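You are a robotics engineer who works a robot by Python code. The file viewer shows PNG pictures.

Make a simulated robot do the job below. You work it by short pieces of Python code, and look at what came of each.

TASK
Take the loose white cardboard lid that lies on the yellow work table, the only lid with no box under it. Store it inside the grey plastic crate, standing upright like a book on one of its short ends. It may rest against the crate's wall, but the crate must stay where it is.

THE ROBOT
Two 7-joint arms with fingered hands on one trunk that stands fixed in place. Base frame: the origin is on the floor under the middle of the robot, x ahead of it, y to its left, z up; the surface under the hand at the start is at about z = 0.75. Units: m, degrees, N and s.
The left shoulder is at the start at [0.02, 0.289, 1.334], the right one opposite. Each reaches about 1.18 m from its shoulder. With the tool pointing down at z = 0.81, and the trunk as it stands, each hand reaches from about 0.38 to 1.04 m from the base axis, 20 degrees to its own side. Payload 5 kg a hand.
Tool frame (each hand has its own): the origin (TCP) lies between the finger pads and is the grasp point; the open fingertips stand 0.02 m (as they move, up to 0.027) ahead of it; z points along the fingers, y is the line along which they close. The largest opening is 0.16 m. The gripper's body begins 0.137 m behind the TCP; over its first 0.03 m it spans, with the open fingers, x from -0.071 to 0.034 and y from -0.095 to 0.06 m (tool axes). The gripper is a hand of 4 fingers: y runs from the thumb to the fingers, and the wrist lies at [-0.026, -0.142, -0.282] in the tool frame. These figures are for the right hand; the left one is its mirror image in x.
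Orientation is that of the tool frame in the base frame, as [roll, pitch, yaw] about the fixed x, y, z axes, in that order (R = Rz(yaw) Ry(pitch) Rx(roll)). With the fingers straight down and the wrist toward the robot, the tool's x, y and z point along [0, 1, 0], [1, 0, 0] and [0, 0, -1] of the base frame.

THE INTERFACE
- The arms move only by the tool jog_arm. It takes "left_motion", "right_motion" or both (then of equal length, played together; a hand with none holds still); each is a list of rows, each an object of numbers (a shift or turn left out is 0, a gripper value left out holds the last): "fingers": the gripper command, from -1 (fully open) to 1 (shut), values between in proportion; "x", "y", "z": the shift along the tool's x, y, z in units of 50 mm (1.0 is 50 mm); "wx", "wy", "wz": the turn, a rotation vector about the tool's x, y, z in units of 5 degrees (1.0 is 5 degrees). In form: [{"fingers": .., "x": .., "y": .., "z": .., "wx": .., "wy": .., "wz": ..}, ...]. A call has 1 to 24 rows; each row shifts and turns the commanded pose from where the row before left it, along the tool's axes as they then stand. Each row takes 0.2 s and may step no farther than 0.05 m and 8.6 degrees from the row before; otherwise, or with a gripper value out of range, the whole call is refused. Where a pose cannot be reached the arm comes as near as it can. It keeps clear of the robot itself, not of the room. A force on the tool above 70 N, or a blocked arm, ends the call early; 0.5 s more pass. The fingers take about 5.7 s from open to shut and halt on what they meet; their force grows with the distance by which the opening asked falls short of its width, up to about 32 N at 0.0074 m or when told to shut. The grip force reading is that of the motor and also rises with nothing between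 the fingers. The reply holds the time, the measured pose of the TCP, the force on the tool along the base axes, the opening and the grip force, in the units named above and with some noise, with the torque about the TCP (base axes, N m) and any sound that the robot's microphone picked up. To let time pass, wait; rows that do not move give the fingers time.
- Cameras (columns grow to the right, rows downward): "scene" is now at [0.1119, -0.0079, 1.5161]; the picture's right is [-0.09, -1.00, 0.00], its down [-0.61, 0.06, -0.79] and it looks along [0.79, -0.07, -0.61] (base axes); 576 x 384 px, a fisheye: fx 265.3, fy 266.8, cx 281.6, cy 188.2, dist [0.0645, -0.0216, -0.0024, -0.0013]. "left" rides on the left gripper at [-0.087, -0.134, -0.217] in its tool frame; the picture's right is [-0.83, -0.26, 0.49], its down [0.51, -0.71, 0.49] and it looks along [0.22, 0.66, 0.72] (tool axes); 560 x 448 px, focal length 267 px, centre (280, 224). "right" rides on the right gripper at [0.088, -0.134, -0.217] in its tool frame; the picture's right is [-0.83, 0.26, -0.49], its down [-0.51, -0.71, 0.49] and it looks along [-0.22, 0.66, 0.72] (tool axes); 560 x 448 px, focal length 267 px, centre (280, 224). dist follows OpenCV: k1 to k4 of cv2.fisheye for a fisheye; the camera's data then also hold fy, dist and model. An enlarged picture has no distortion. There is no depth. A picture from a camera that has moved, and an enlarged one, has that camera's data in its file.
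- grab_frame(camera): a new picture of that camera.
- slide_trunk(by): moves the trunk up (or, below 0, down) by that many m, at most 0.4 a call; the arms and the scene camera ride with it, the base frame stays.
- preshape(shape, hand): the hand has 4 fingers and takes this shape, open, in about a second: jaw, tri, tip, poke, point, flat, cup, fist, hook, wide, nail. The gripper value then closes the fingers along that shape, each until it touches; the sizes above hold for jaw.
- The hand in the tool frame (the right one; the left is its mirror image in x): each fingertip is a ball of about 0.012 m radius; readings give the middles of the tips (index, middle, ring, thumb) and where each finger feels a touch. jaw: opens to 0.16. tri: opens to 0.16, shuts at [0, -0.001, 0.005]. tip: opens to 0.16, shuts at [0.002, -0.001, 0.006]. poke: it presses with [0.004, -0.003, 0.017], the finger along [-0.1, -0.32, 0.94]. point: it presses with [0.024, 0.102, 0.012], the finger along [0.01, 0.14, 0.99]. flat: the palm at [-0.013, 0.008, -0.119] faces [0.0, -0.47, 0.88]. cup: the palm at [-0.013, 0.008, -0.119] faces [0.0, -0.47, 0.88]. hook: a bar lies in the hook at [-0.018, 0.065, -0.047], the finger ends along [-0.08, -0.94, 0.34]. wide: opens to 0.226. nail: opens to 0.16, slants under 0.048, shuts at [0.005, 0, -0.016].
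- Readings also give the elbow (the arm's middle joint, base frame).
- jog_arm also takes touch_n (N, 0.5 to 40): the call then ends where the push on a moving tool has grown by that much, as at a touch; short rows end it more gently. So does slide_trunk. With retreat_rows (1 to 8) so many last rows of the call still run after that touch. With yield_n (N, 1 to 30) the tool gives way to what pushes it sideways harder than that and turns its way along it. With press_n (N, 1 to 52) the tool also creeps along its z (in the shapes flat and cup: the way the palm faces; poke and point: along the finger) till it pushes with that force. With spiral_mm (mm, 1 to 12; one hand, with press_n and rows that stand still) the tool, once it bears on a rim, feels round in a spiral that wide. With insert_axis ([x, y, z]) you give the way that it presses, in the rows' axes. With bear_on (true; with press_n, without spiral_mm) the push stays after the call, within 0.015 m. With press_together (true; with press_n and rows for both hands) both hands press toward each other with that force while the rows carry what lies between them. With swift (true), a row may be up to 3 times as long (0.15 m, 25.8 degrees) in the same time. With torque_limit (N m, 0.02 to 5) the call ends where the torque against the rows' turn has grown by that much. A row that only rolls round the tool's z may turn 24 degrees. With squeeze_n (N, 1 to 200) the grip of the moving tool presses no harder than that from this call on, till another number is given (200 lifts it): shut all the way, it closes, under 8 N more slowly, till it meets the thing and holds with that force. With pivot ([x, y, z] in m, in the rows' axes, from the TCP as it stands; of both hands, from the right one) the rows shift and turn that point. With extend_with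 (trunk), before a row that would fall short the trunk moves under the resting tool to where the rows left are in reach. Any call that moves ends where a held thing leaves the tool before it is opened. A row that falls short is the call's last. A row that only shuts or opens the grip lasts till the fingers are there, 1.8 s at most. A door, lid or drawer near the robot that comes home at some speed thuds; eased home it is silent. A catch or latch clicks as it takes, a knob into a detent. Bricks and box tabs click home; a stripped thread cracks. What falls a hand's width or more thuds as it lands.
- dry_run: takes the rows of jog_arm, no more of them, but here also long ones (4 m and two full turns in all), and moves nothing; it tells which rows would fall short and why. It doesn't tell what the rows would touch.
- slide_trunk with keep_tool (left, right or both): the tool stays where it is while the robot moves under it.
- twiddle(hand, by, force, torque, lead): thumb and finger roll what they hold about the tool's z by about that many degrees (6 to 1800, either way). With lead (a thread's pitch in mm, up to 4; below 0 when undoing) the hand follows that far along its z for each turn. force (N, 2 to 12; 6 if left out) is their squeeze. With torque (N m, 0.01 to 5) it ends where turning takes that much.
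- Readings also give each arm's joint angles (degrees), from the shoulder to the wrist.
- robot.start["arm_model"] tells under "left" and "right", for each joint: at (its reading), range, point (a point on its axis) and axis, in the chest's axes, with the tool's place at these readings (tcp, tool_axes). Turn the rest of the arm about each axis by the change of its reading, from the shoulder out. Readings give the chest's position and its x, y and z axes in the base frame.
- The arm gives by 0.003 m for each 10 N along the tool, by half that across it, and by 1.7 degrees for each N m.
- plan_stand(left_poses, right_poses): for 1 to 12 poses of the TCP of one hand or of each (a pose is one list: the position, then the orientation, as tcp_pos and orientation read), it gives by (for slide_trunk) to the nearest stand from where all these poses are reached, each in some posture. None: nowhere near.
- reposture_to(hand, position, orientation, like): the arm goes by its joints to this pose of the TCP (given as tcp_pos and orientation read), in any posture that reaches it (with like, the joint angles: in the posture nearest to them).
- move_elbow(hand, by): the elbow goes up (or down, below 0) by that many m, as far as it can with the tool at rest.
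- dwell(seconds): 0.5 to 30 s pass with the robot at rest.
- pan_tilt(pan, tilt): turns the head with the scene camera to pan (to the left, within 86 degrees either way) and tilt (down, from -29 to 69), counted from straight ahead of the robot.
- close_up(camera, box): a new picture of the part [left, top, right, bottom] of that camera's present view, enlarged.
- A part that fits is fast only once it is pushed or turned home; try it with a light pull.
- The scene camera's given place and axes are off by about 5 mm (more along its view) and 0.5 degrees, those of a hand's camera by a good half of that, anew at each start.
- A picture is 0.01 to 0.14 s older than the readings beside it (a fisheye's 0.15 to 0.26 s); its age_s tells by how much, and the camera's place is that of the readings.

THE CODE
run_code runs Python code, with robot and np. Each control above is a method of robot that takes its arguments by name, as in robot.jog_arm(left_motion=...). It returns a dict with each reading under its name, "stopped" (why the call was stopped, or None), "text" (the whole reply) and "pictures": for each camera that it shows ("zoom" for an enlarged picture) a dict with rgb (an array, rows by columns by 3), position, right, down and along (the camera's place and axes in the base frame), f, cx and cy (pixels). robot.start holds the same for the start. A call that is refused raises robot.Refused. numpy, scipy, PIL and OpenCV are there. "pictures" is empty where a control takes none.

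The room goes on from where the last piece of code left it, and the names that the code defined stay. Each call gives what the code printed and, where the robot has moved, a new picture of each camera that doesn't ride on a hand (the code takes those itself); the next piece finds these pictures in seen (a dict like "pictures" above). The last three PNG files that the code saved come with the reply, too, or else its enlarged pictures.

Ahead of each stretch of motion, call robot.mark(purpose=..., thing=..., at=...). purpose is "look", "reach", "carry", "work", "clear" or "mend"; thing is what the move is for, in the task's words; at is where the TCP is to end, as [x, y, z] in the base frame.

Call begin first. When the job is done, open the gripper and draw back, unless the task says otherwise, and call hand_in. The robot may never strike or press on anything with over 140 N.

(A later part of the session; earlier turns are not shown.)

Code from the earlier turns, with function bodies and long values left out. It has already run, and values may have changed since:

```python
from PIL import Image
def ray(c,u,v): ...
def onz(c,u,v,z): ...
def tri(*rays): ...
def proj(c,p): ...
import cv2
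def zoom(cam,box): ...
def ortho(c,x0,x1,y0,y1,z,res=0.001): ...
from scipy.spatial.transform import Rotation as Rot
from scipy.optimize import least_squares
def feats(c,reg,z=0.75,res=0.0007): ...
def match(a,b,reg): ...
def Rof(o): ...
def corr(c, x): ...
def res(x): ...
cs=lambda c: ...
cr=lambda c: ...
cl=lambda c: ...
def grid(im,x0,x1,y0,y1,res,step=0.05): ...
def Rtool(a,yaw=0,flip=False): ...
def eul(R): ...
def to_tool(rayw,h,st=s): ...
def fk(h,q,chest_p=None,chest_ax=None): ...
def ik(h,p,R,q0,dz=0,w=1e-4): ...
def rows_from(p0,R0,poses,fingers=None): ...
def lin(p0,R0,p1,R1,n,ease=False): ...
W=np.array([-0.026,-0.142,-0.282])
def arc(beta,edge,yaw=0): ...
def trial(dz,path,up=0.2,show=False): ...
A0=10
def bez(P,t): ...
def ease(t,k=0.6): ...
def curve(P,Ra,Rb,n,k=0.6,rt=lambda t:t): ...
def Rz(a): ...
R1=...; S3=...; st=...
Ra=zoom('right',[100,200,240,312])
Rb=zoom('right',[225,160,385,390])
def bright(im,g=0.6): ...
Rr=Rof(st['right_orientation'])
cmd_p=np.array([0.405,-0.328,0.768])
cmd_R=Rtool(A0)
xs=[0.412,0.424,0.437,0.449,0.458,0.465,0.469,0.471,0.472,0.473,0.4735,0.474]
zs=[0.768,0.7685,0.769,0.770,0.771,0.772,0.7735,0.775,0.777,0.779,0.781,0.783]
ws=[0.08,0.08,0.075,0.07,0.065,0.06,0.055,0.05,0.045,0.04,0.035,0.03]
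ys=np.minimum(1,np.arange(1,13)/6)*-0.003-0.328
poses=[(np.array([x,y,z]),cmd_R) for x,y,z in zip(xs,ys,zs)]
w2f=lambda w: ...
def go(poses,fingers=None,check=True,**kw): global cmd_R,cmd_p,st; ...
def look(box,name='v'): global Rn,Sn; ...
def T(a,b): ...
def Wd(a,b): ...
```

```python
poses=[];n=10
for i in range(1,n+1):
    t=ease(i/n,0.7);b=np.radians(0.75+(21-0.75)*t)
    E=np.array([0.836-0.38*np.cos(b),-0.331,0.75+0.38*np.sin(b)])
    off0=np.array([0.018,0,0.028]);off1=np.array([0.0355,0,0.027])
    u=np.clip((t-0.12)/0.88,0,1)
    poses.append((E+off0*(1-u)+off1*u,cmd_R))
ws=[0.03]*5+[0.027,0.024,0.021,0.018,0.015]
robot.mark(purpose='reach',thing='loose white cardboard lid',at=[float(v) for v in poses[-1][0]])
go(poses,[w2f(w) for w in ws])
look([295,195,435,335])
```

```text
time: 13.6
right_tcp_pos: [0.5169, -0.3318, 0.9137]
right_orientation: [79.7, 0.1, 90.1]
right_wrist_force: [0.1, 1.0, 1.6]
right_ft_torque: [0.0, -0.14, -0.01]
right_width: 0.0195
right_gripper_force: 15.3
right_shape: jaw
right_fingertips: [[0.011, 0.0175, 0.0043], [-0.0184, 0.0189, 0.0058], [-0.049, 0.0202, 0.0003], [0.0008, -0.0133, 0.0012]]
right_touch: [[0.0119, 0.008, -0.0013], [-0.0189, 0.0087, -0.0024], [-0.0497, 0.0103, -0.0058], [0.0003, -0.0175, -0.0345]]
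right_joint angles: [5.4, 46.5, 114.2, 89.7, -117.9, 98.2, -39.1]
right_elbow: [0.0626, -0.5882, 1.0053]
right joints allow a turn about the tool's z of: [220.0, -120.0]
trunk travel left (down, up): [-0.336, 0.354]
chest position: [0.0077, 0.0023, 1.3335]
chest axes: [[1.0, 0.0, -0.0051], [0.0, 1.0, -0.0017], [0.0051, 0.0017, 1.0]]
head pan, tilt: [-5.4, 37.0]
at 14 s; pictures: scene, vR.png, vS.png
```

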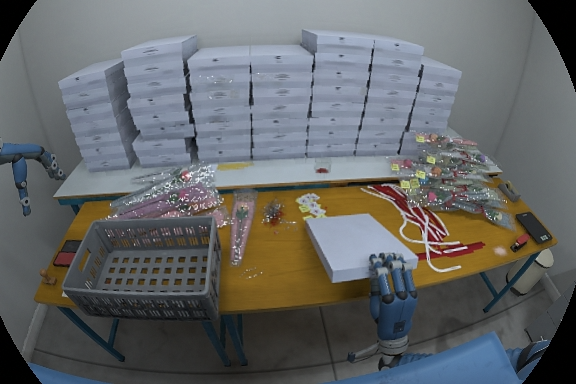

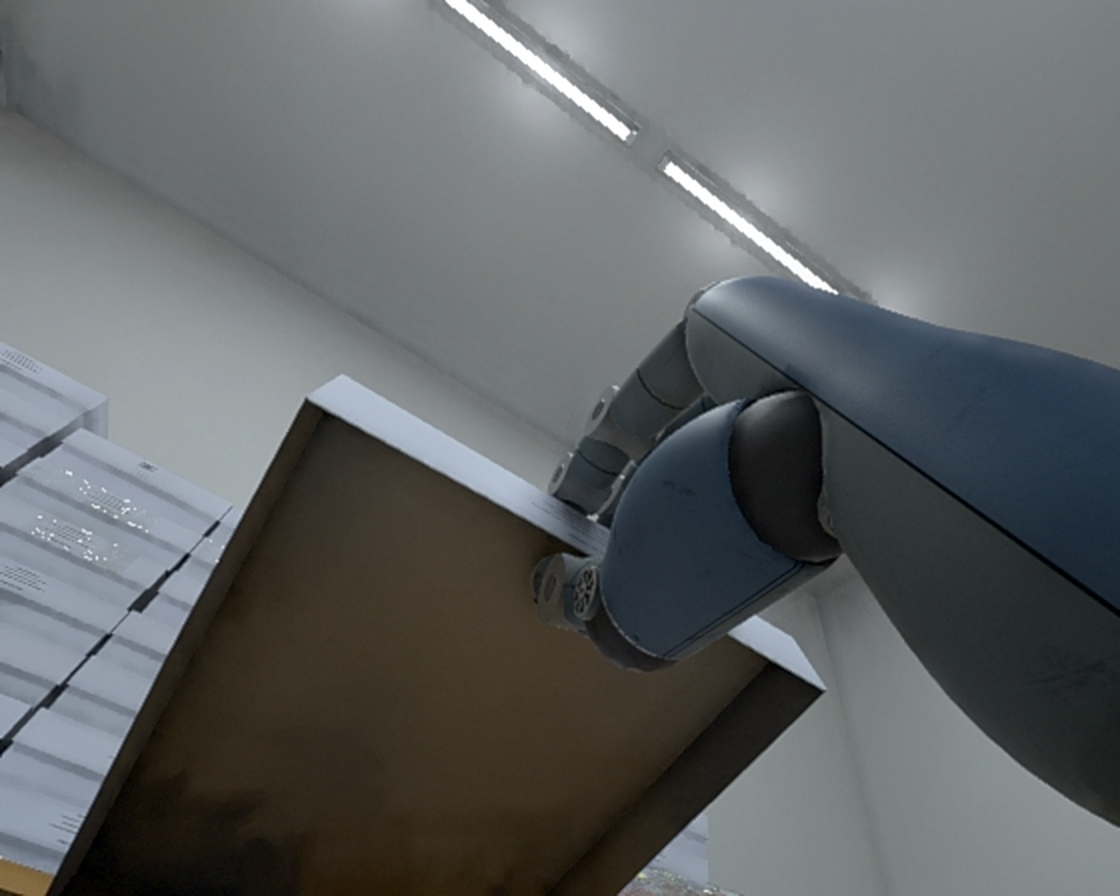

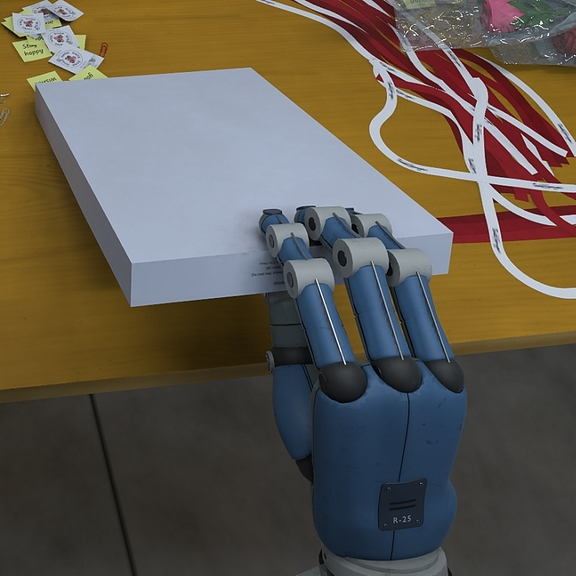

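```python
LL,LW,LH=0.38,0.271,0.04
# lid frame: origin at the middle of the near top edge; x to the far end, y left, z out of the top plate
C={'NLT':(0,LW/2,0),'NRT':(0,-LW/2,0),'NLB':(0,LW/2,-LH),'NRB':(0,-LW/2,-LH),'FLT':(LL,LW/2,0),'FRT':(LL,-LW/2,0),'FLB':(LL,LW/2,-LH),'FRB':(LL,-LW/2,-LH)}
C={k:np.array(v,float) for k,v in C.items()}
def fitlid(obs,p0,Rl0,lines=()):
    def f(x):
        R=Rot.from_rotvec(x[3:]).as_matrix()@Rl0;r=[]
        for c,k,uv in obs:
            o,d=ray(c,*uv);P=x[:3]+R@C[k];r+=list(np.cross(d,P-o)*1000)
        for c,k1,k2,uv in lines:
            o,d=ray(c,*uv);P=x[:3]+R@C[k1];e=R@(C[k2]-C[k1]);nn=np.cross(d,e);nn/=np.linalg.norm(nn);r.append(nn@(P-o)*1000)
        return np.array(r)
    r=least_squares(f,np.r_[p0,0,0,0]);print('max res mm',np.abs(r.fun).max())
    return r.x[:3],Rot.from_rotvec(r.x[3:]).as_matrix()@Rl0
a=cs(Sn);b=cr(Rn)
pl,Rl=fitlid([(a,'NLT',(132,263)),(a,'NLB',(132,307)),(a,'NRT',(452,233)),(a,'NRB',(449,273)),(a,'FLT',(36,84)),(a,'FRT',(252,67)),(b,'NLT',(171,187)),(b,'NLB',(153,199)),(b,'NRB',(413,345.5))],[0.5,-0.33,0.92],np.eye(3))
print(pl,eul(Rl));print({k:pl+Rl@v for k,v in C.items()})
Rt=Rof(st['right_orientation']);pt=np.array(st['right_tcp_pos'])
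g_p=Rt.T@(pl-pt);g_R=Rt.T@Rl;print('in tool',g_p,g_R)
for t in st['right_fingertips']:print('tip in lid',g_R.T@(np.array(t)-g_p))
for t in st['right_touch']:print('touch in lid',g_R.T@(np.array(t)-g_p))
```

```text
max res mm 2.078412353379744
[ 0.4999 -0.3313  0.9291] [np.float64(-0.27093408372603683), np.float64(21.881577152773378), np.float64(0.24550816652315088)]
{'NLT': array([ 0.4991, -0.1958,  0.9285]), 'NRT': array([ 0.5007, -0.4668,  0.9297]), 'NLB': array([ 0.4842, -0.1961,  0.8914]), 'NRB': array([ 0.4858, -0.4671,  0.8925]), 'FLT': array([ 0.8517, -0.1943,  0.7868]), 'FRT': array([ 0.8533, -0.4653,  0.788 ]), 'FLB': array([ 0.8368, -0.1946,  0.7497]), 'FRB': array([ 0.8384, -0.4656,  0.7509])}
in tool [ 0.0005  0.0182 -0.014 ] [[ 0.003   1.      0.0041]
 [-0.5326 -0.0018  0.8464]
 [ 0.8464 -0.0047  0.5326]]
tip in lid [0.0159 0.0104 0.0092]
tip in lid [ 0.0163 -0.019   0.0111]
tip in lid [ 0.0109 -0.0495  0.0091]
tip in lid [ 0.0296  0.0003 -0.0185]
touch in lid [ 0.0162  0.0114 -0.0018]
touch in lid [ 0.0148 -0.0194 -0.0019]
touch in lid [ 0.011  -0.0502 -0.0025]
touch in lid [ 0.0016 -0.     -0.0411]
at 14 s; pictures: none, as the robot has not moved
```

```python
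def Ry(a): return Rot.from_euler('y',a,degrees=True).as_matrix()
Fl=np.array([LL,0,-LH])
def tool_for(F,Rlid,ref=None):
    ref=Fl if ref is None else ref
    R=Rlid@g_R.T
    return np.array(F)-Rlid@ref-R@g_p,R
Rl_c=cmd_R@g_R;F0=cmd_p+cmd_R@g_p+Rl_c@Fl;print(F0)
seg1=[tool_for(F,R) for F,R in curve([F0,[0.832,-0.329,0.765],[0.815,-0.325,0.775],[0.80,-0.31,0.80]],Rl_c,Ry(62),14)]
seg2=[tool_for(F,R) for F,R in curve([[0.80,-0.31,0.80],[0.72,-0.22,1.0],[0.68,-0.1,1.0],[0.67,0.325,0.965]],Ry(62),Ry(90),7,rt=lambda t:1-(1-t)**2)]
seg3=[tool_for([0.69,0.325,0.8],Ry(90)),tool_for([0.70,0.325,0.765],Ry(94))]
print(robot.dry_run(right_motion=rows_from(cmd_p,cmd_R,seg1+seg2+seg3))['text'])
for p,R in seg1[::3]+seg2+seg3:print(p,np.round(eul(R)),p+R@W)
```

```text
[ 0.8366 -0.3295  0.7481]
every row is in reach
right fingertips at the last pose, as now bent (base frame): [[0.774, 0.335, 1.125], [0.775, 0.305, 1.126], [0.774, 0.275, 1.131], [0.745, 0.325, 1.115]]
[ 0.5206 -0.3309  0.9233] [81. -0. 90.] [ 0.2627 -0.3568  0.7411]
[ 0.5425 -0.3296  0.9736] [89. -0. 90.] [ 0.2623 -0.3553  0.8281]
[ 0.5777 -0.326   1.0351] [100.  -0.  90.] [ 0.2754 -0.3513  0.9438]
[ 0.619  -0.3194  1.0893] [111.   0.  90.] [ 0.305  -0.3442  1.0553]
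[ 0.6532 -0.3122  1.1251] [118.   0.  90.] [ 0.3374 -0.3366  1.134 ]
[ 0.6677 -0.2852  1.1917] [125.   0.  90.] [ 0.3549 -0.3096  1.2352]
[ 0.6796 -0.2392  1.2623] [131.   0.  90.] [ 0.374  -0.2636  1.3421]
[ 0.6919 -0.1669  1.3148] [138.   0.  90.] [ 0.3975 -0.1913  1.4293]
[ 0.7008 -0.0618  1.3391] [143.   0.  90.] [ 0.4179 -0.0862  1.4797]
[0.7046 0.0734 1.3409] [146.   0.  90.] [0.4298 0.049  1.4968]
[0.7041 0.2165 1.3321] [148.   0.  90.] [0.433  0.1921 1.4942]
[0.7021 0.3245 1.3235] [148.   0.  90.] [0.4316 0.3001 1.4866]
[0.7221 0.3245 1.1585] [148.   0.  90.] [0.4516 0.3001 1.3216]
[0.757  0.3245 1.1204] [152.   0.  90.] [0.4986 0.3001 1.302 ]
at 14 s; pictures: scene
```

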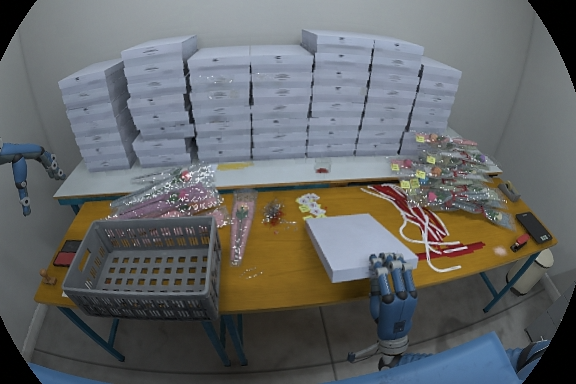

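```python
robot.mark(purpose='carry',thing='loose white cardboard lid',at=[0.745,0.325,1.12])
go(seg1,1.0,squeeze_n=20)
look([270,110,470,310])
```

```text
time: 17.0
right_tcp_pos: [0.6603, -0.3113, 1.1324]
right_orientation: [119.9, 0.0, 89.7]
right_wrist_force: [0.0, 0.2, -0.6]
right_ft_torque: [-0.03, 0.01, 0.0]
right_width: 0.0155
right_gripper_force: 19.9
right_shape: jaw
right_fingertips: [[0.0108, 0.0144, 0.005], [-0.02, 0.0164, 0.0049], [-0.049, 0.0202, 0.0003], [0.0006, -0.0113, 0.0013]]
right_touch: [[0.0116, 0.0109, -0.0058], [-0.0202, 0.0081, -0.0008], [-0.0484, 0.0104, -0.0073], [0.0013, -0.0009, 0.0073]]
right_joint angles: [30.7, 68.7, 122.7, 138.8, -39.4, 65.4, -84.7]
right_elbow: [0.1359, -0.694, 1.1822]
right joints allow a turn about the tool's z of: [90.0, -60.0]
trunk travel left (down, up): [-0.336, 0.354]
chest position: [0.0083, 0.0024, 1.3327]
chest axes: [[1.0, -0.0001, -0.0058], [0.0001, 1.0, -0.0015], [0.0058, 0.0015, 1.0]]
head pan, tilt: [-5.4, 37.0]
at 17 s; pictures: scene, vR.png, vS.png
```

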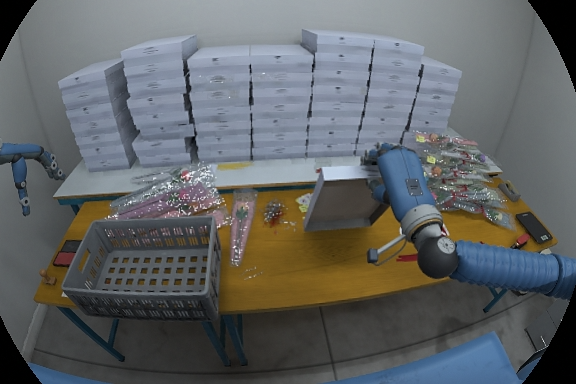

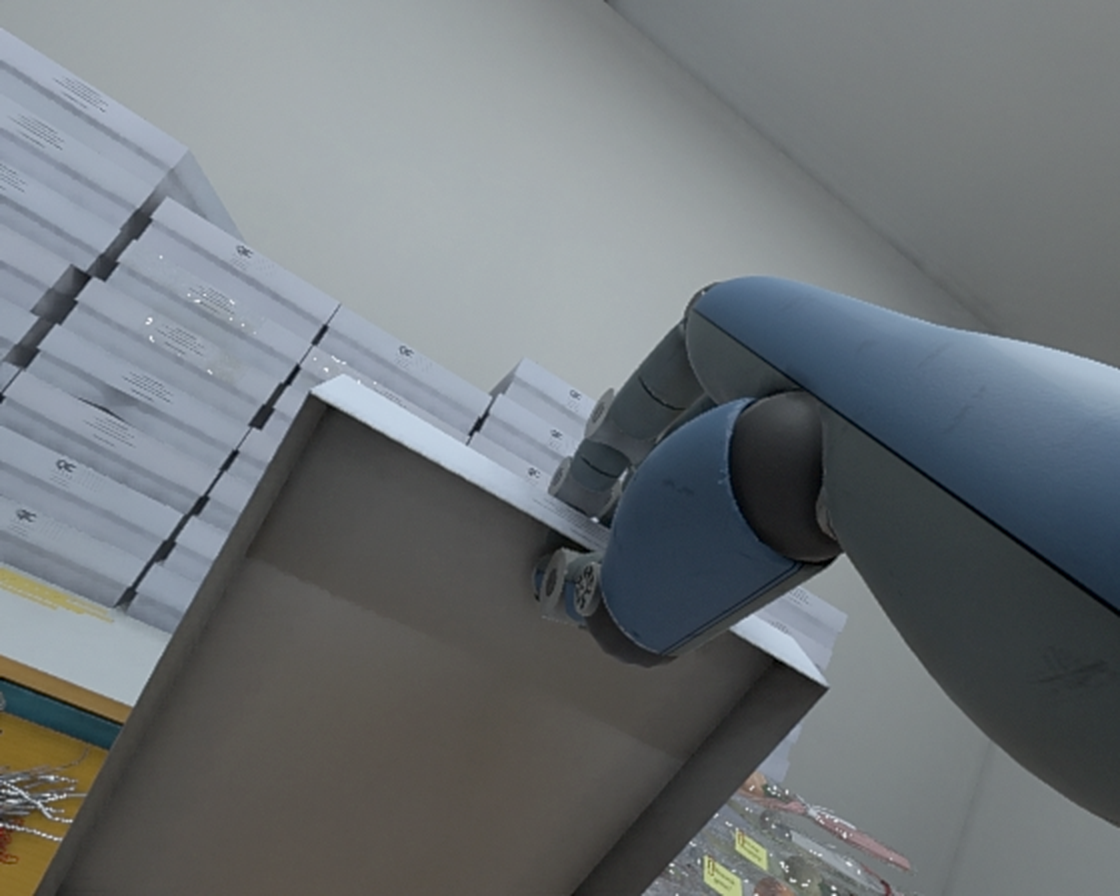

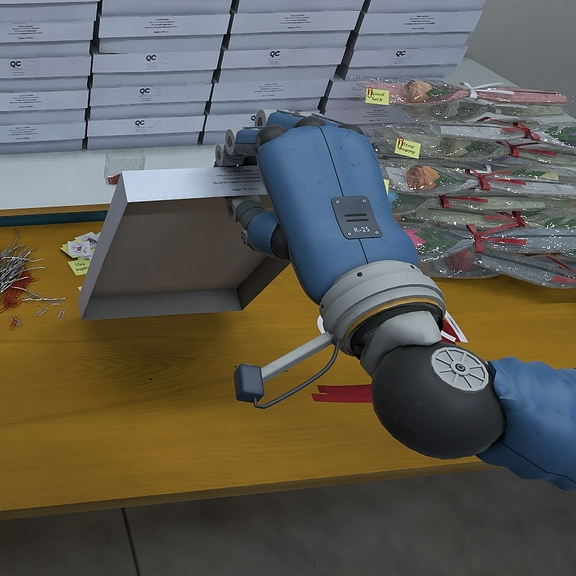

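```python
a=cs(Sn);b=cr(Rn)
pl,Rl=fitlid([(a,'NLT',(122,171)),(a,'NLB',(127,202)),(a,'FLB',(81,320)),(a,'FRB',(242,310)),(a,'FLT',(80,293)),(b,'NLT',(171.5,187)),(b,'NLB',(155.5,195)),(b,'NRB',(415,343))],[0.65,-0.31,1.15],Ry(62))
print(pl,eul(Rl));print({k:pl+Rl@v for k,v in C.items()})
Rt=Rof(st['right_orientation']);pt=np.array(st['right_tcp_pos'])
g_p=Rt.T@(pl-pt);g_R=Rt.T@Rl;print('in tool',g_p,g_R)
for t in st['right_fingertips']:print('tip in lid',g_R.T@(np.array(t)-g_p))
Rl_c=cmd_R@g_R;F0=cmd_p+cmd_R@g_p+Rl_c@Fl
cv=curve([F0,[0.72,-0.24,1.0],[0.68,-0.12,1.0],[0.67,0.33,0.965]],Rl_c,Ry(90),24,k=0.8,rt=lambda t:1-(1-t)**2)
seg2=[tool_for(F,R) for F,R in cv]
pp=cmd_p
for (F,_),(p,R) in zip(cv,seg2):
    print(F,p,'step %.3f'%np.linalg.norm(p-pp),'sh %.2f'%np.linalg.norm(p+R@W-[0.02,-0.289,1.334]));pp=p
print(robot.dry_run(right_motion=rows_from(cmd_p,cmd_R,seg2))['text'])
```

```text
max res mm 3.5882742550316093
[ 0.6553 -0.311   1.1559] [np.float64(0.38796704491780926), np.float64(65.23098904893307), np.float64(-0.6236682258519476)]
{'NLT': array([ 0.6576, -0.1755,  1.1563]), 'NRT': array([ 0.653 , -0.4464,  1.1556]), 'NLB': array([ 0.6213, -0.1748,  1.1396]), 'NRB': array([ 0.6167, -0.4458,  1.1388]), 'FLT': array([ 0.8168, -0.1772,  0.8113]), 'FRT': array([ 0.8122, -0.4482,  0.8105]), 'FLB': array([ 0.7805, -0.1765,  0.7945]), 'FRB': array([ 0.7758, -0.4475,  0.7938])}
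in tool [ 0.0003  0.0179 -0.0161] [[-0.0024  0.9999 -0.0119]
 [-0.5783  0.0083  0.8158]
 [ 0.8158  0.0088  0.5782]]
tip in lid [0.0192 0.0106 0.0092]
tip in lid [ 0.018  -0.0201  0.0112]
tip in lid [ 0.0122 -0.0492  0.0119]
tip in lid [ 0.0311  0.0002 -0.0138]
[ 0.7762 -0.3088  0.8011] [ 0.6615 -0.3079  1.1404] step 0.009 sh 0.37
[ 0.7727 -0.3043  0.8129] [ 0.6638 -0.3036  1.1542] step 0.015 sh 0.37
[ 0.7682 -0.2982  0.8281] [ 0.6669 -0.2975  1.1717] step 0.019 sh 0.36
[ 0.7626 -0.2901  0.8457] [ 0.6705 -0.2896  1.1918] step 0.022 sh 0.35
[ 0.7563 -0.2801  0.8646] [ 0.6746 -0.2797  1.2133] step 0.024 sh 0.35
[ 0.7495 -0.268   0.8839] [ 0.6789 -0.2677  1.2351] step 0.025 sh 0.35
[ 0.7422 -0.2534  0.9027] [ 0.6834 -0.2532  1.256 ] step 0.026 sh 0.36
[ 0.7347 -0.236   0.9203] [ 0.6878 -0.2359  1.2754] step 0.026 sh 0.36
[ 0.7273 -0.2155  0.9361] [ 0.6919 -0.2156  1.2926] step 0.027 sh 0.38
[ 0.7199 -0.1916  0.9498] [ 0.6958 -0.1918  1.3072] step 0.028 sh 0.39
[ 0.7128 -0.1641  0.9611] [ 0.6991 -0.1643  1.319 ] step 0.030 sh 0.41
[ 0.706  -0.1327  0.9698] [ 0.702  -0.1329  1.328 ] step 0.033 sh 0.42
[ 0.6998 -0.0975  0.9761] [ 0.7043 -0.0977  1.3343] step 0.036 sh 0.44
[ 0.6942 -0.0585  0.9801] [ 0.706  -0.0588  1.3381] step 0.039 sh 0.47
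[ 0.6891 -0.0163  0.9821] [ 0.7071 -0.0166  1.3398] step 0.042 sh 0.49
[0.6847 0.0286 0.9824] [0.7078 0.0282 1.3398] step 0.045 sh 0.52
[0.681  0.0752 0.9813] [0.708  0.0749 1.3385] step 0.047 sh 0.55
[0.6779 0.1226 0.9792] [0.7079 0.1222 1.3362] step 0.047 sh 0.58
[0.6755 0.1691 0.9766] [0.7075 0.1688 1.3334] step 0.047 sh 0.61
[0.6735 0.2133 0.9737] [0.7069 0.2129 1.3303] step 0.044 sh 0.64
[0.6721 0.2533 0.9708] [0.7063 0.2529 1.3274] step 0.040 sh 0.67
[0.6711 0.2873 0.9683] [0.7056 0.287  1.3248] step 0.034 sh 0.70
[0.6704 0.3134 0.9663] [0.7051 0.3131 1.3228] step 0.026 sh 0.72
[0.67  0.33  0.965] [0.7047 0.3297 1.3215] step 0.017 sh 0.73
every row is in reach
right fingertips at the last pose, as now bent (base frame): [[0.719, 0.339, 1.327], [0.72, 0.309, 1.328], [0.72, 0.28, 1.334], [0.695, 0.33, 1.315]]
at 17 s; pictures: scene
```

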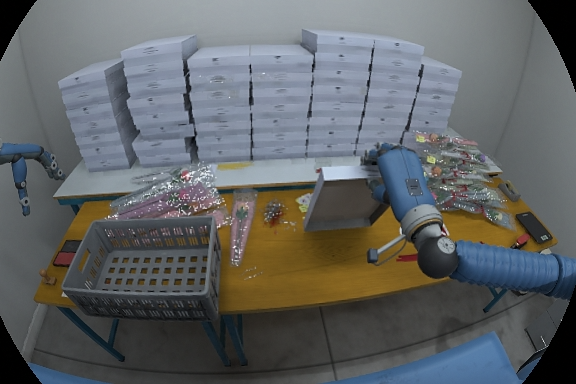

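```python
robot.mark(purpose='carry',thing='loose white cardboard lid',at=[0.745,0.33,1.12])
go(seg2)
look([110,70,300,300])
Ln=robot.grab_frame(camera='left')['pictures']['left']
Image.fromarray(Ln['rgb']).resize((1120,896),Image.LANCZOS).save('vL.png')
```

```text
time: 22.8
right_tcp_pos: [0.7044, 0.3313, 1.3228]
right_orientation: [144.4, -0.2, 90.7]
right_wrist_force: [-0.8, -0.6, -0.8]
right_ft_torque: [0.0, -0.04, 0.03]
right_width: 0.0125
right_gripper_force: 19.7
right_shape: jaw
right_fingertips: [[0.0095, 0.0163, 0.0059], [-0.0195, 0.0157, 0.0049], [-0.0476, 0.0198, 0.0003], [0.0011, -0.0105, 0.0021]]
right_touch: [[0.0109, 0.013, -0.0065], [-0.0188, 0.0077, -0.0013], [-0.0474, 0.0111, -0.0064], [0.001, -0.0032, 0.0096]]
right_joint angles: [92.9, -19.5, 106.3, 77.3, 14.2, 100.3, -102.7]
right_elbow: [0.4318, -0.108, 1.3631]
right joints allow a turn about the tool's z of: [10.0, -70.0]
trunk travel left (down, up): [-0.336, 0.354]
chest position: [0.011, 0.0089, 1.3319]
chest axes: [[1.0, 0.0001, -0.0073], [-0.0001, 1.0, -0.0064], [0.0073, 0.0064, 1.0]]
head pan, tilt: [-5.4, 37.0]
at 23 s; pictures: scene, vR.png, vS.png, vL.png
```

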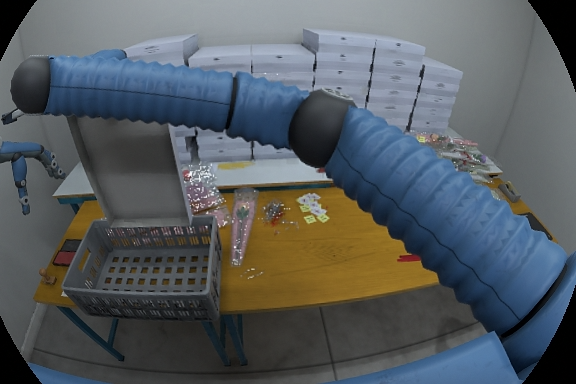

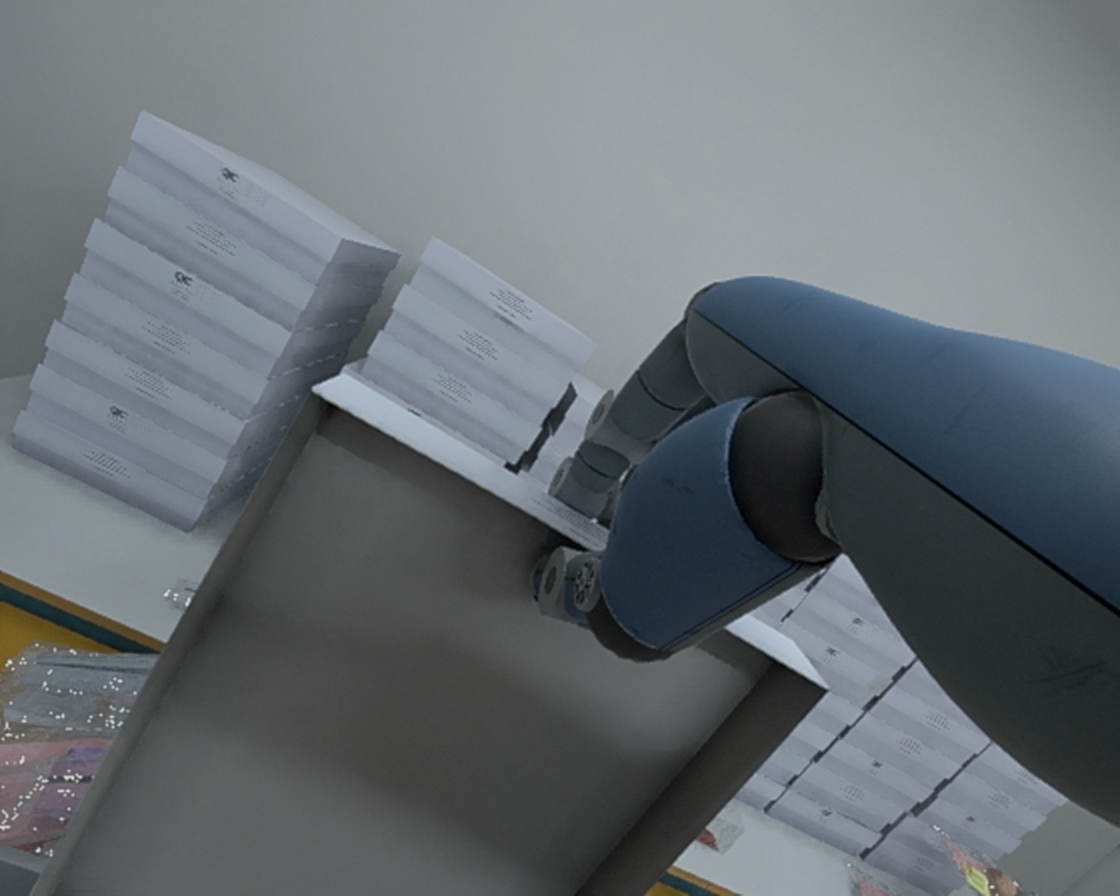

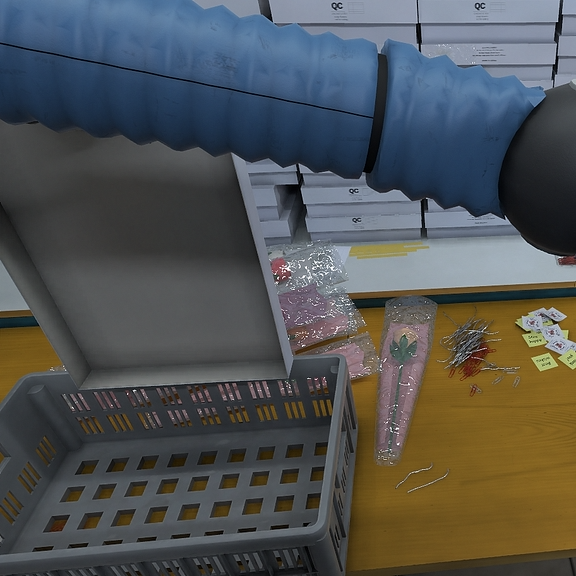

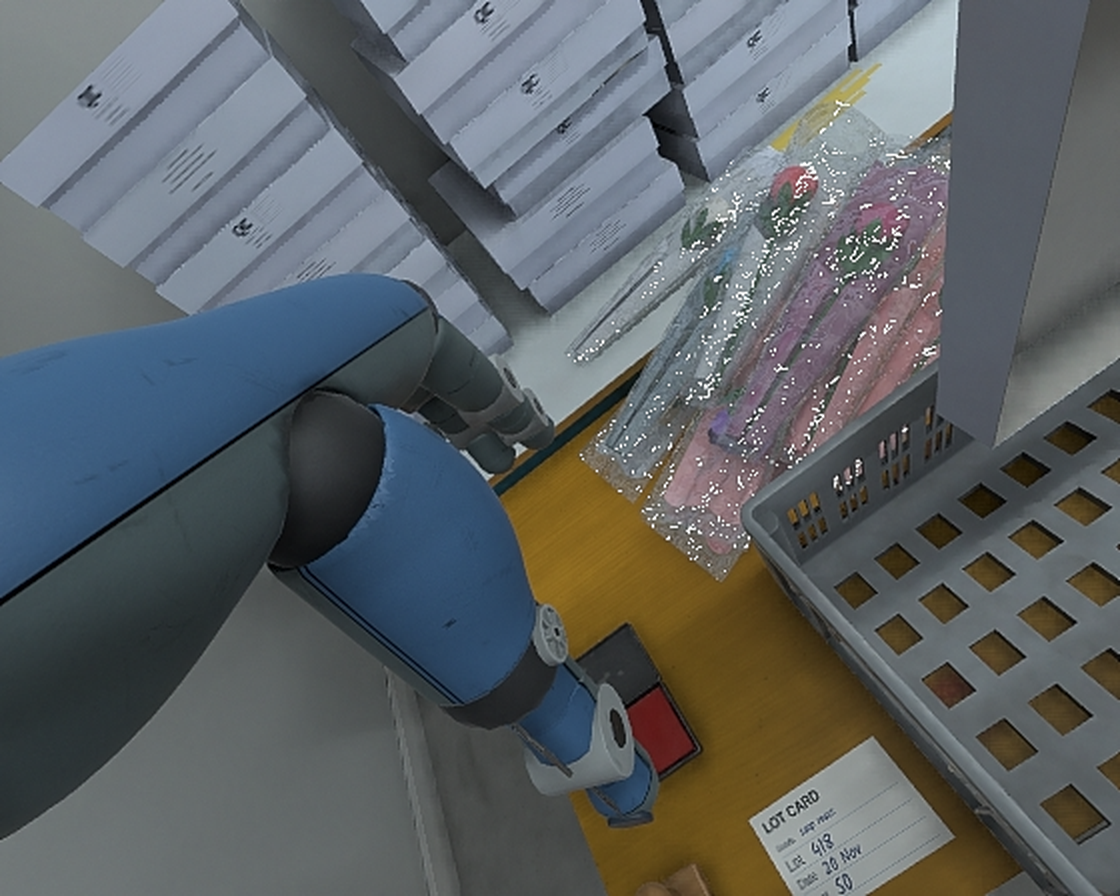

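```python
a=cs(Sn);b=cr(Rn);l=cl(Ln)
pl,Rl=fitlid([(a,'FLB',(78,388)),(a,'FRB',(288,378)),(a,'FRT',(294,358)),(l,'FLB',(497,224)),(l,'FLT',(467.5,206)),(b,'NLB',(155.5,194)),(b,'NRB',(415,344.5))],[0.7,0.33,1.34],Ry(90))
print(pl,Rl);print({k:pl+Rl@v for k,v in C.items()})
Rt=Rof(st['right_orientation']);pt=np.array(st['right_tcp_pos'])
g_p=Rt.T@(pl-pt);g_R=Rt.T@Rl;print('in tool',g_p,g_R)
Lq=zoom('left',[355,170,560,334]);Sq=zoom('scene',[75,195,225,300])
def draw(c,segs,sc=2):
    im=cv2.resize(bright(c['rgb'],0.8),None,fx=sc,fy=sc,interpolation=cv2.INTER_CUBIC)
    for p,q,col in segs:
        for t in np.linspace(0,1,25):
            u=proj(c,np.array(p)*(1-t)+np.array(q)*t)*sc
            cv2.circle(im,(int(round(u[0])),int(round(u[1]))),1,col,-1)
    return im
segs=[((0.753,0.15,0.92),(0.753,0.59,0.92),(255,0,0)),((0.753,0.15,0.762),(0.753,0.59,0.762),(0,255,0))]
Image.fromarray(draw(cl(Lq),segs)).save('a.png');Image.fromarray(draw(cs(Sq),segs)).save('b.png')
```

```text
max res mm 2.3769697391678726
[0.7116 0.3305 1.3456] [[-0.008   0.0022  1.    ]
 [ 0.0104  0.9999 -0.0021]
 [-0.9999  0.0104 -0.008 ]]
{'NLT': array([0.7119, 0.466 , 1.347 ]), 'NRT': array([0.7113, 0.195 , 1.3442]), 'NLB': array([0.6719, 0.4661, 1.3473]), 'NRB': array([0.6713, 0.1951, 1.3445]), 'FLT': array([0.7089, 0.4699, 0.967 ]), 'FRT': array([0.7083, 0.1989, 0.9642]), 'FLB': array([0.6689, 0.47  , 0.9673]), 'FRB': array([0.6683, 0.199 , 0.9645])}
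in tool [-0.0008  0.0191 -0.0143] [[ 0.007   0.9999 -0.0144]
 [-0.5885  0.0157  0.8084]
 [ 0.8085  0.0028  0.5885]]
at 23 s; pictures: a.png, b.png
```

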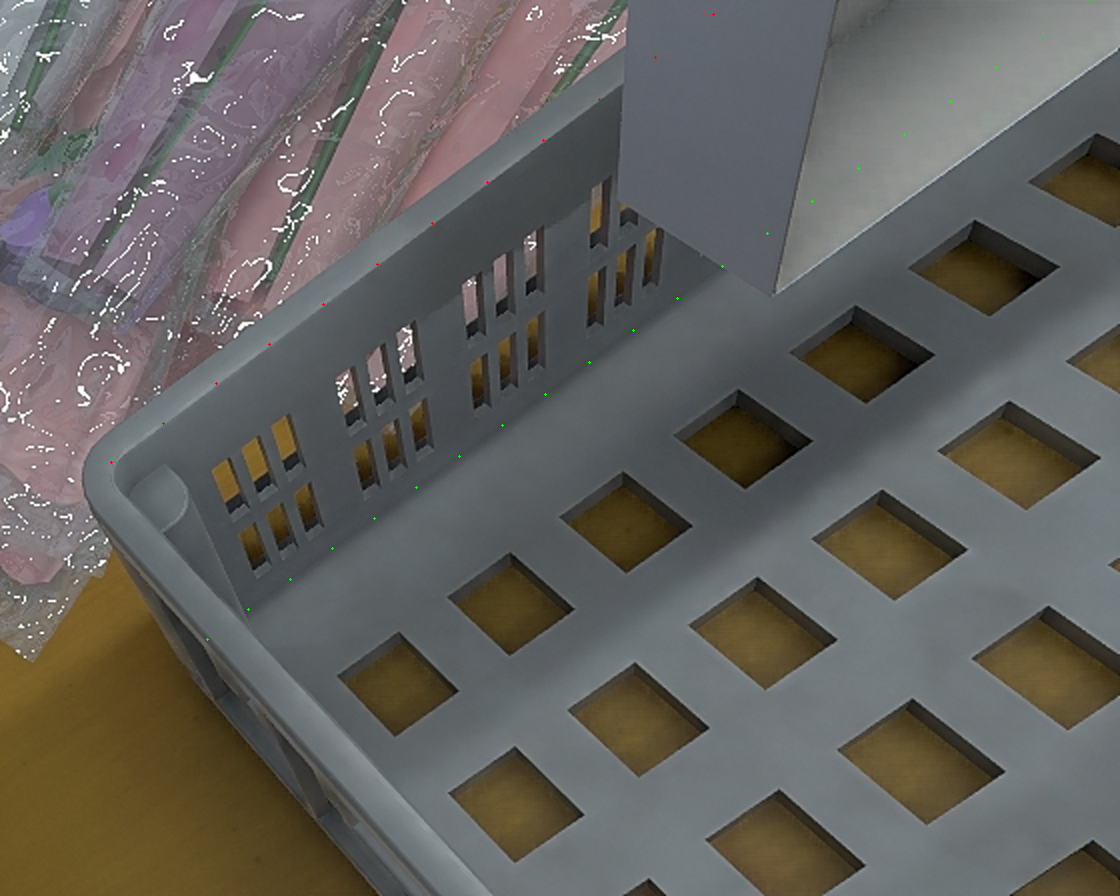

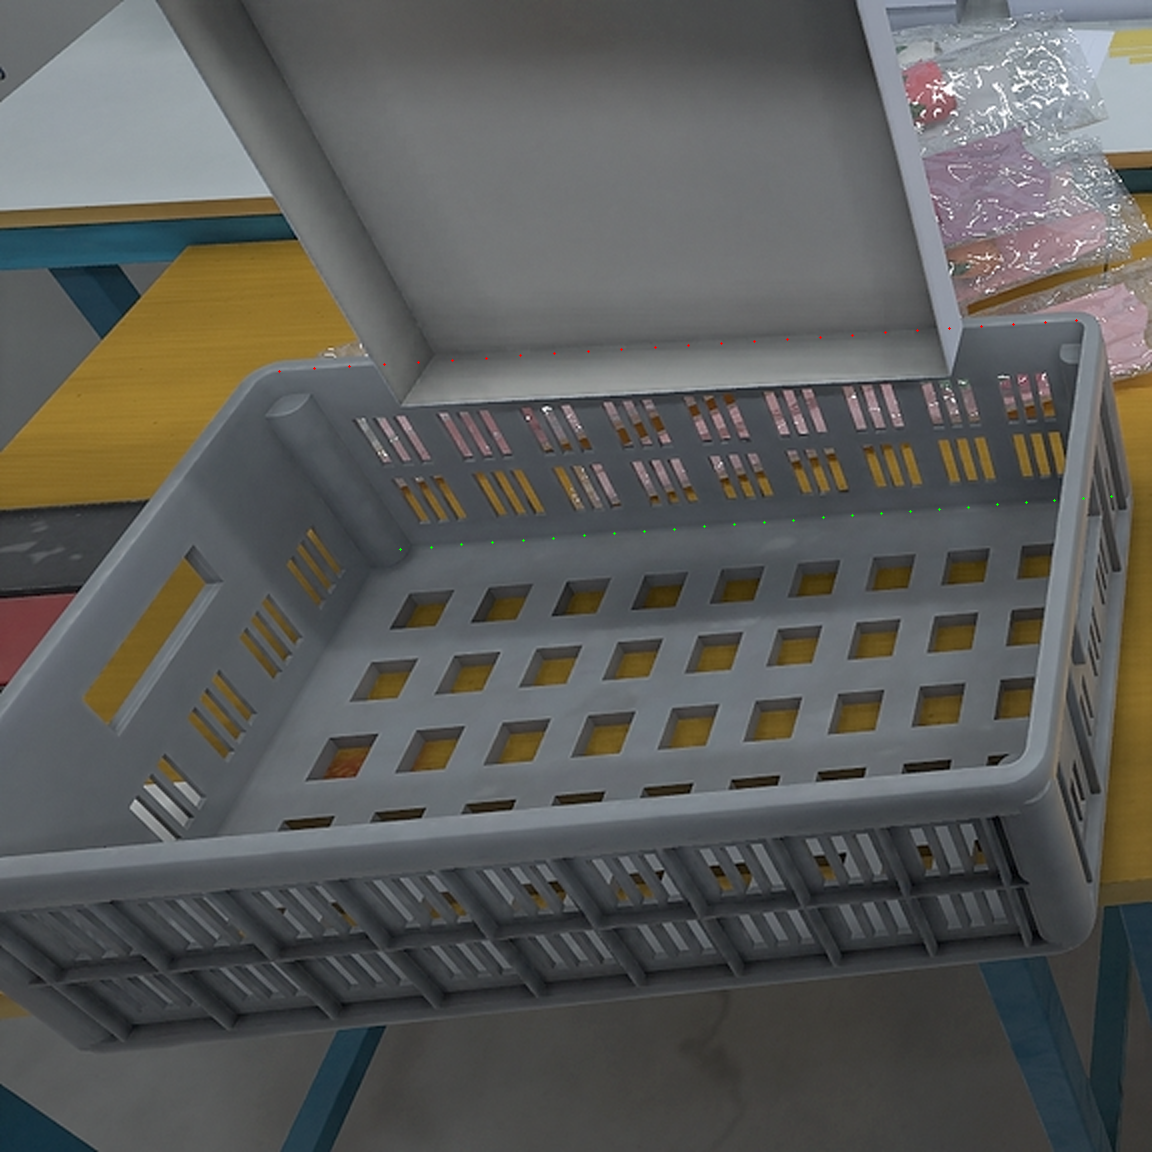

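```python
FT=np.array([LL,0,0])
Rl_c=cmd_R@g_R;F0=cmd_p+cmd_R@g_p+Rl_c@FT;print(F0)
cv=curve([F0,[0.72,0.333,0.90],[0.738,0.332,0.83],[0.738,0.332,0.772]],Rl_c,Ry(94.2),12,k=0.8)
seg3=[tool_for(F,R,FT) for F,R in cv]
seg4=[tool_for([0.738,0.332,z],Ry(94.2),FT) for z in (0.769,0.766,0.764,0.7625,0.761,0.760,0.759,0.758,0.757,0.756)]
pe,Re=seg4[-1]
d=robot.dry_run(right_motion=rows_from(cmd_p,cmd_R,seg3+seg4+[(pe+Re@[0,0,-0.09],Re),(np.array([0.62,0.0,1.25]),Re)]))['text'];print(d)
if d.startswith('every'):
    robot.mark(purpose='carry',thing='loose white cardboard lid',at=[float(v) for v in seg4[5][0]])
    go(seg3)
    if not st['stopped']:
        go(seg4,touch_n=3)
    look([70,120,260,320])
    Lq=zoom('left',[355,130,560,334]);Image.fromarray(draw(cl(Lq),segs)).save('a.png')
```

```text
[0.7072 0.3324 0.9643]
every row is in reach
right fingertips at the last pose, as now bent (base frame): [[0.635, 0.01, 1.255], [0.635, -0.019, 1.256], [0.636, -0.048, 1.262], [0.61, 0.0, 1.244]]
time: 25.7
right_tcp_pos: [0.757, 0.3331, 1.1308]
right_orientation: [148.0, 0.5, 90.7]
right_wrist_force: [-0.4, 0.3, -0.2]
right_ft_torque: [-0.01, 0.0, -0.01]
right_width: 0.0126
right_gripper_force: 19.9
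right_shape: jaw
right_fingertips: [[0.0108, 0.0152, 0.0054], [-0.0195, 0.0157, 0.0049], [-0.0492, 0.0202, 0.0002], [0.0011, -0.0105, 0.0021]]
right_touch: [[0.01, 0.012, -0.007], [-0.0195, 0.0079, -0.0008], [-0.0488, 0.0115, -0.0053], [0.0014, -0.002, 0.0085]]
right_joint angles: [80.9, -18.3, 95.5, 70.6, 9.8, 89.2, -95.8]
right_elbow: [0.4283, -0.1161, 1.2731]
right joints allow a turn about the tool's z of: [10.0, -70.0]
trunk travel left (down, up): [-0.336, 0.354]
chest position: [0.0104, 0.0067, 1.3332]
chest axes: [[1.0, -0.0001, -0.0075], [0.0, 1.0, -0.0062], [0.0075, 0.0062, 1.0]]
head pan, tilt: [-5.4, 37.0]
time: 27.8
right_tcp_pos: [0.7562, 0.331, 1.1192]
right_orientation: [148.2, 0.4, 91.0]
right_wrist_force: [0.2, -1.5, 0.1]
right_ft_torque: [0.04, 0.06, 0.0]
right_width: 0.0126
right_gripper_force: 19.5
right_shape: jaw
right_fingertips: [[0.0108, 0.0152, 0.0054], [-0.0195, 0.0157, 0.0049], [-0.0492, 0.0202, 0.0002], [0.0011, -0.0105, 0.0021]]
right_touch: [[0.0106, 0.0118, -0.0068], [-0.0189, 0.0076, -0.0013], [-0.0484, 0.0112, -0.0074], [0.0015, -0.0023, 0.0068]]
right_joint angles: [79.4, -18.3, 95.7, 70.5, 8.3, 88.9, -96.0]
right_elbow: [0.4263, -0.116, 1.2628]
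right joints allow a turn about the tool's z of: [10.0, -70.0]
trunk travel left (down, up): [-0.336, 0.354]
chest position: [0.0106, 0.0074, 1.334]
chest axes: [[1.0, 0.0, -0.0075], [-0.0001, 1.0, -0.0062], [0.0075, 0.0062, 1.0]]
head pan, tilt: [-5.4, 37.0]
stopped in row 8 (right hand): the force on the tool changed by as much as was asked; the commanded pose now lies on the row's line, as far along as the tool got
at 28 s; pictures: scene, vR.png, vS.png, a.png
```

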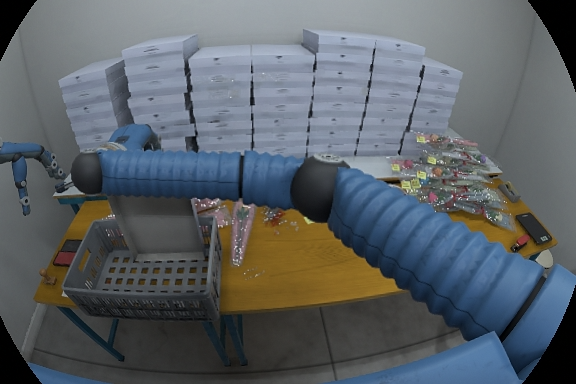

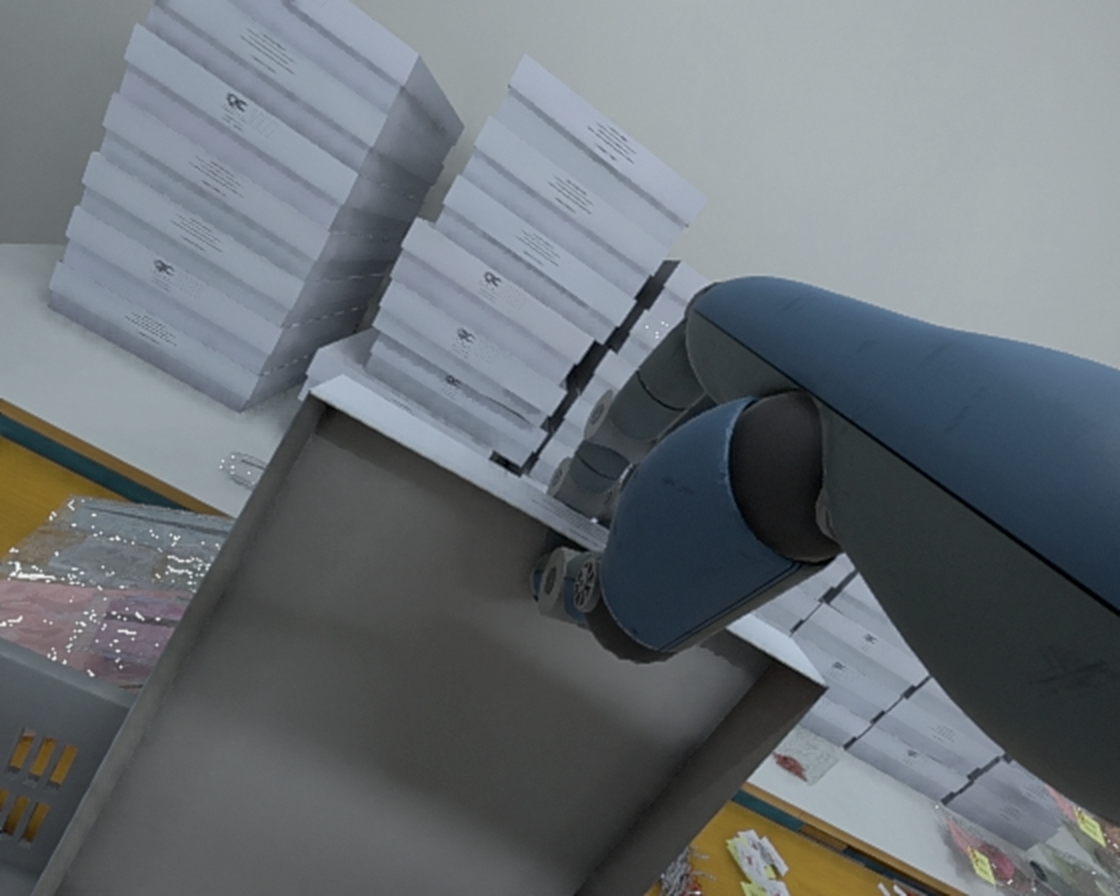

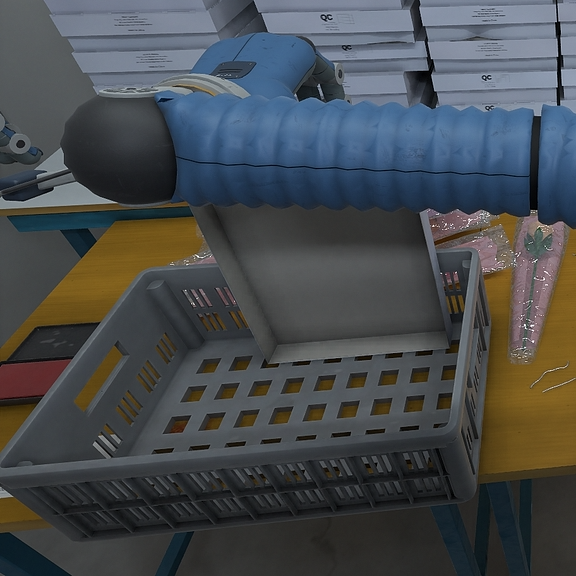

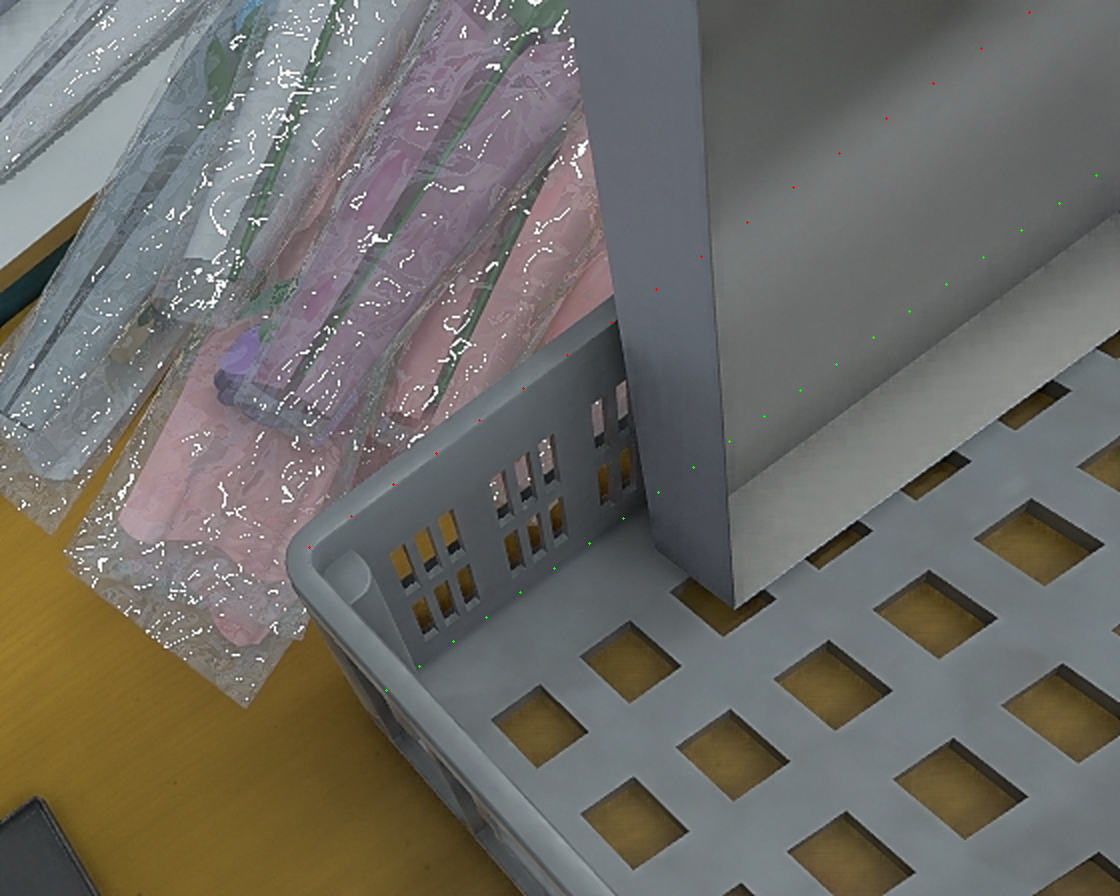

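```python
a=cs(Sn);b=cr(Rn);l=cl(Lq)
pl,Rl=fitlid([(a,'FLB',(268,363)),(a,'FRB',(449,349)),(l,'FLB',(367.5,304)),(l,'FLT',(327.5,273.5)),(b,'NLB',(155,195.5)),(b,'NRB',(414,343))],[0.76,0.33,1.14],Ry(94))
print({k:pl+Rl@v for k,v in C.items()},'lean',np.degrees(np.arccos(-Rl[2,0])))
robot.mark(purpose='clear',thing='loose white cardboard lid',at=[0.66,0.20,1.27])
go([(cmd_p,cmd_R)]*2,[w2f(0.04),w2f(0.08)])
look([70,120,260,320])
Lq=zoom('left',[355,130,560,334]);Image.fromarray(draw(cl(Lq),segs)).save('a.png')
```

```text
max res mm 2.0587261605380935
{'NLT': array([0.7676, 0.4666, 1.1413]), 'NRT': array([0.7679, 0.1956, 1.1426]), 'NLB': array([0.7278, 0.4666, 1.1446]), 'NRB': array([0.7281, 0.1956, 1.1459]), 'FLT': array([0.7359, 0.4648, 0.7626]), 'FRT': array([0.7362, 0.1938, 0.7639]), 'FLB': array([0.696 , 0.4648, 0.766 ]), 'FRB': array([0.6963, 0.1938, 0.7673])} lean 4.8009292016668645
time: 29.9
right_tcp_pos: [0.756, 0.3316, 1.1201]
right_orientation: [148.1, 0.5, 90.9]
right_wrist_force: [-0.1, -0.3, 0.0]
right_mean force: [0.11, -0.12, 0.05]
right_ft_torque: [-0.03, -0.01, 0.05]
right_width: 0.0781
right_gripper_force: 0.0
right_shape: jaw
right_fingertips: [[0.0114, 0.052, 0.0062], [-0.0191, 0.053, 0.0056], [-0.0475, 0.0533, 0.001], [-0.0006, -0.054, 0.0043]]
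right_joint angles: [79.4, -18.4, 95.7, 70.3, 8.3, 88.9, -95.9]
right_elbow: [0.4286, -0.1151, 1.2618]
right joints allow a turn about the tool's z of: [10.0, -70.0]
trunk travel left (down, up): [-0.336, 0.354]
chest position: [0.0106, 0.0074, 1.334]
chest axes: [[1.0, 0.0, -0.0075], [0.0, 1.0, -0.0062], [0.0075, 0.0062, 1.0]]
head pan, tilt: [-5.4, 37.0]
at 30 s; pictures: scene, vR.png, vS.png, a.png
```

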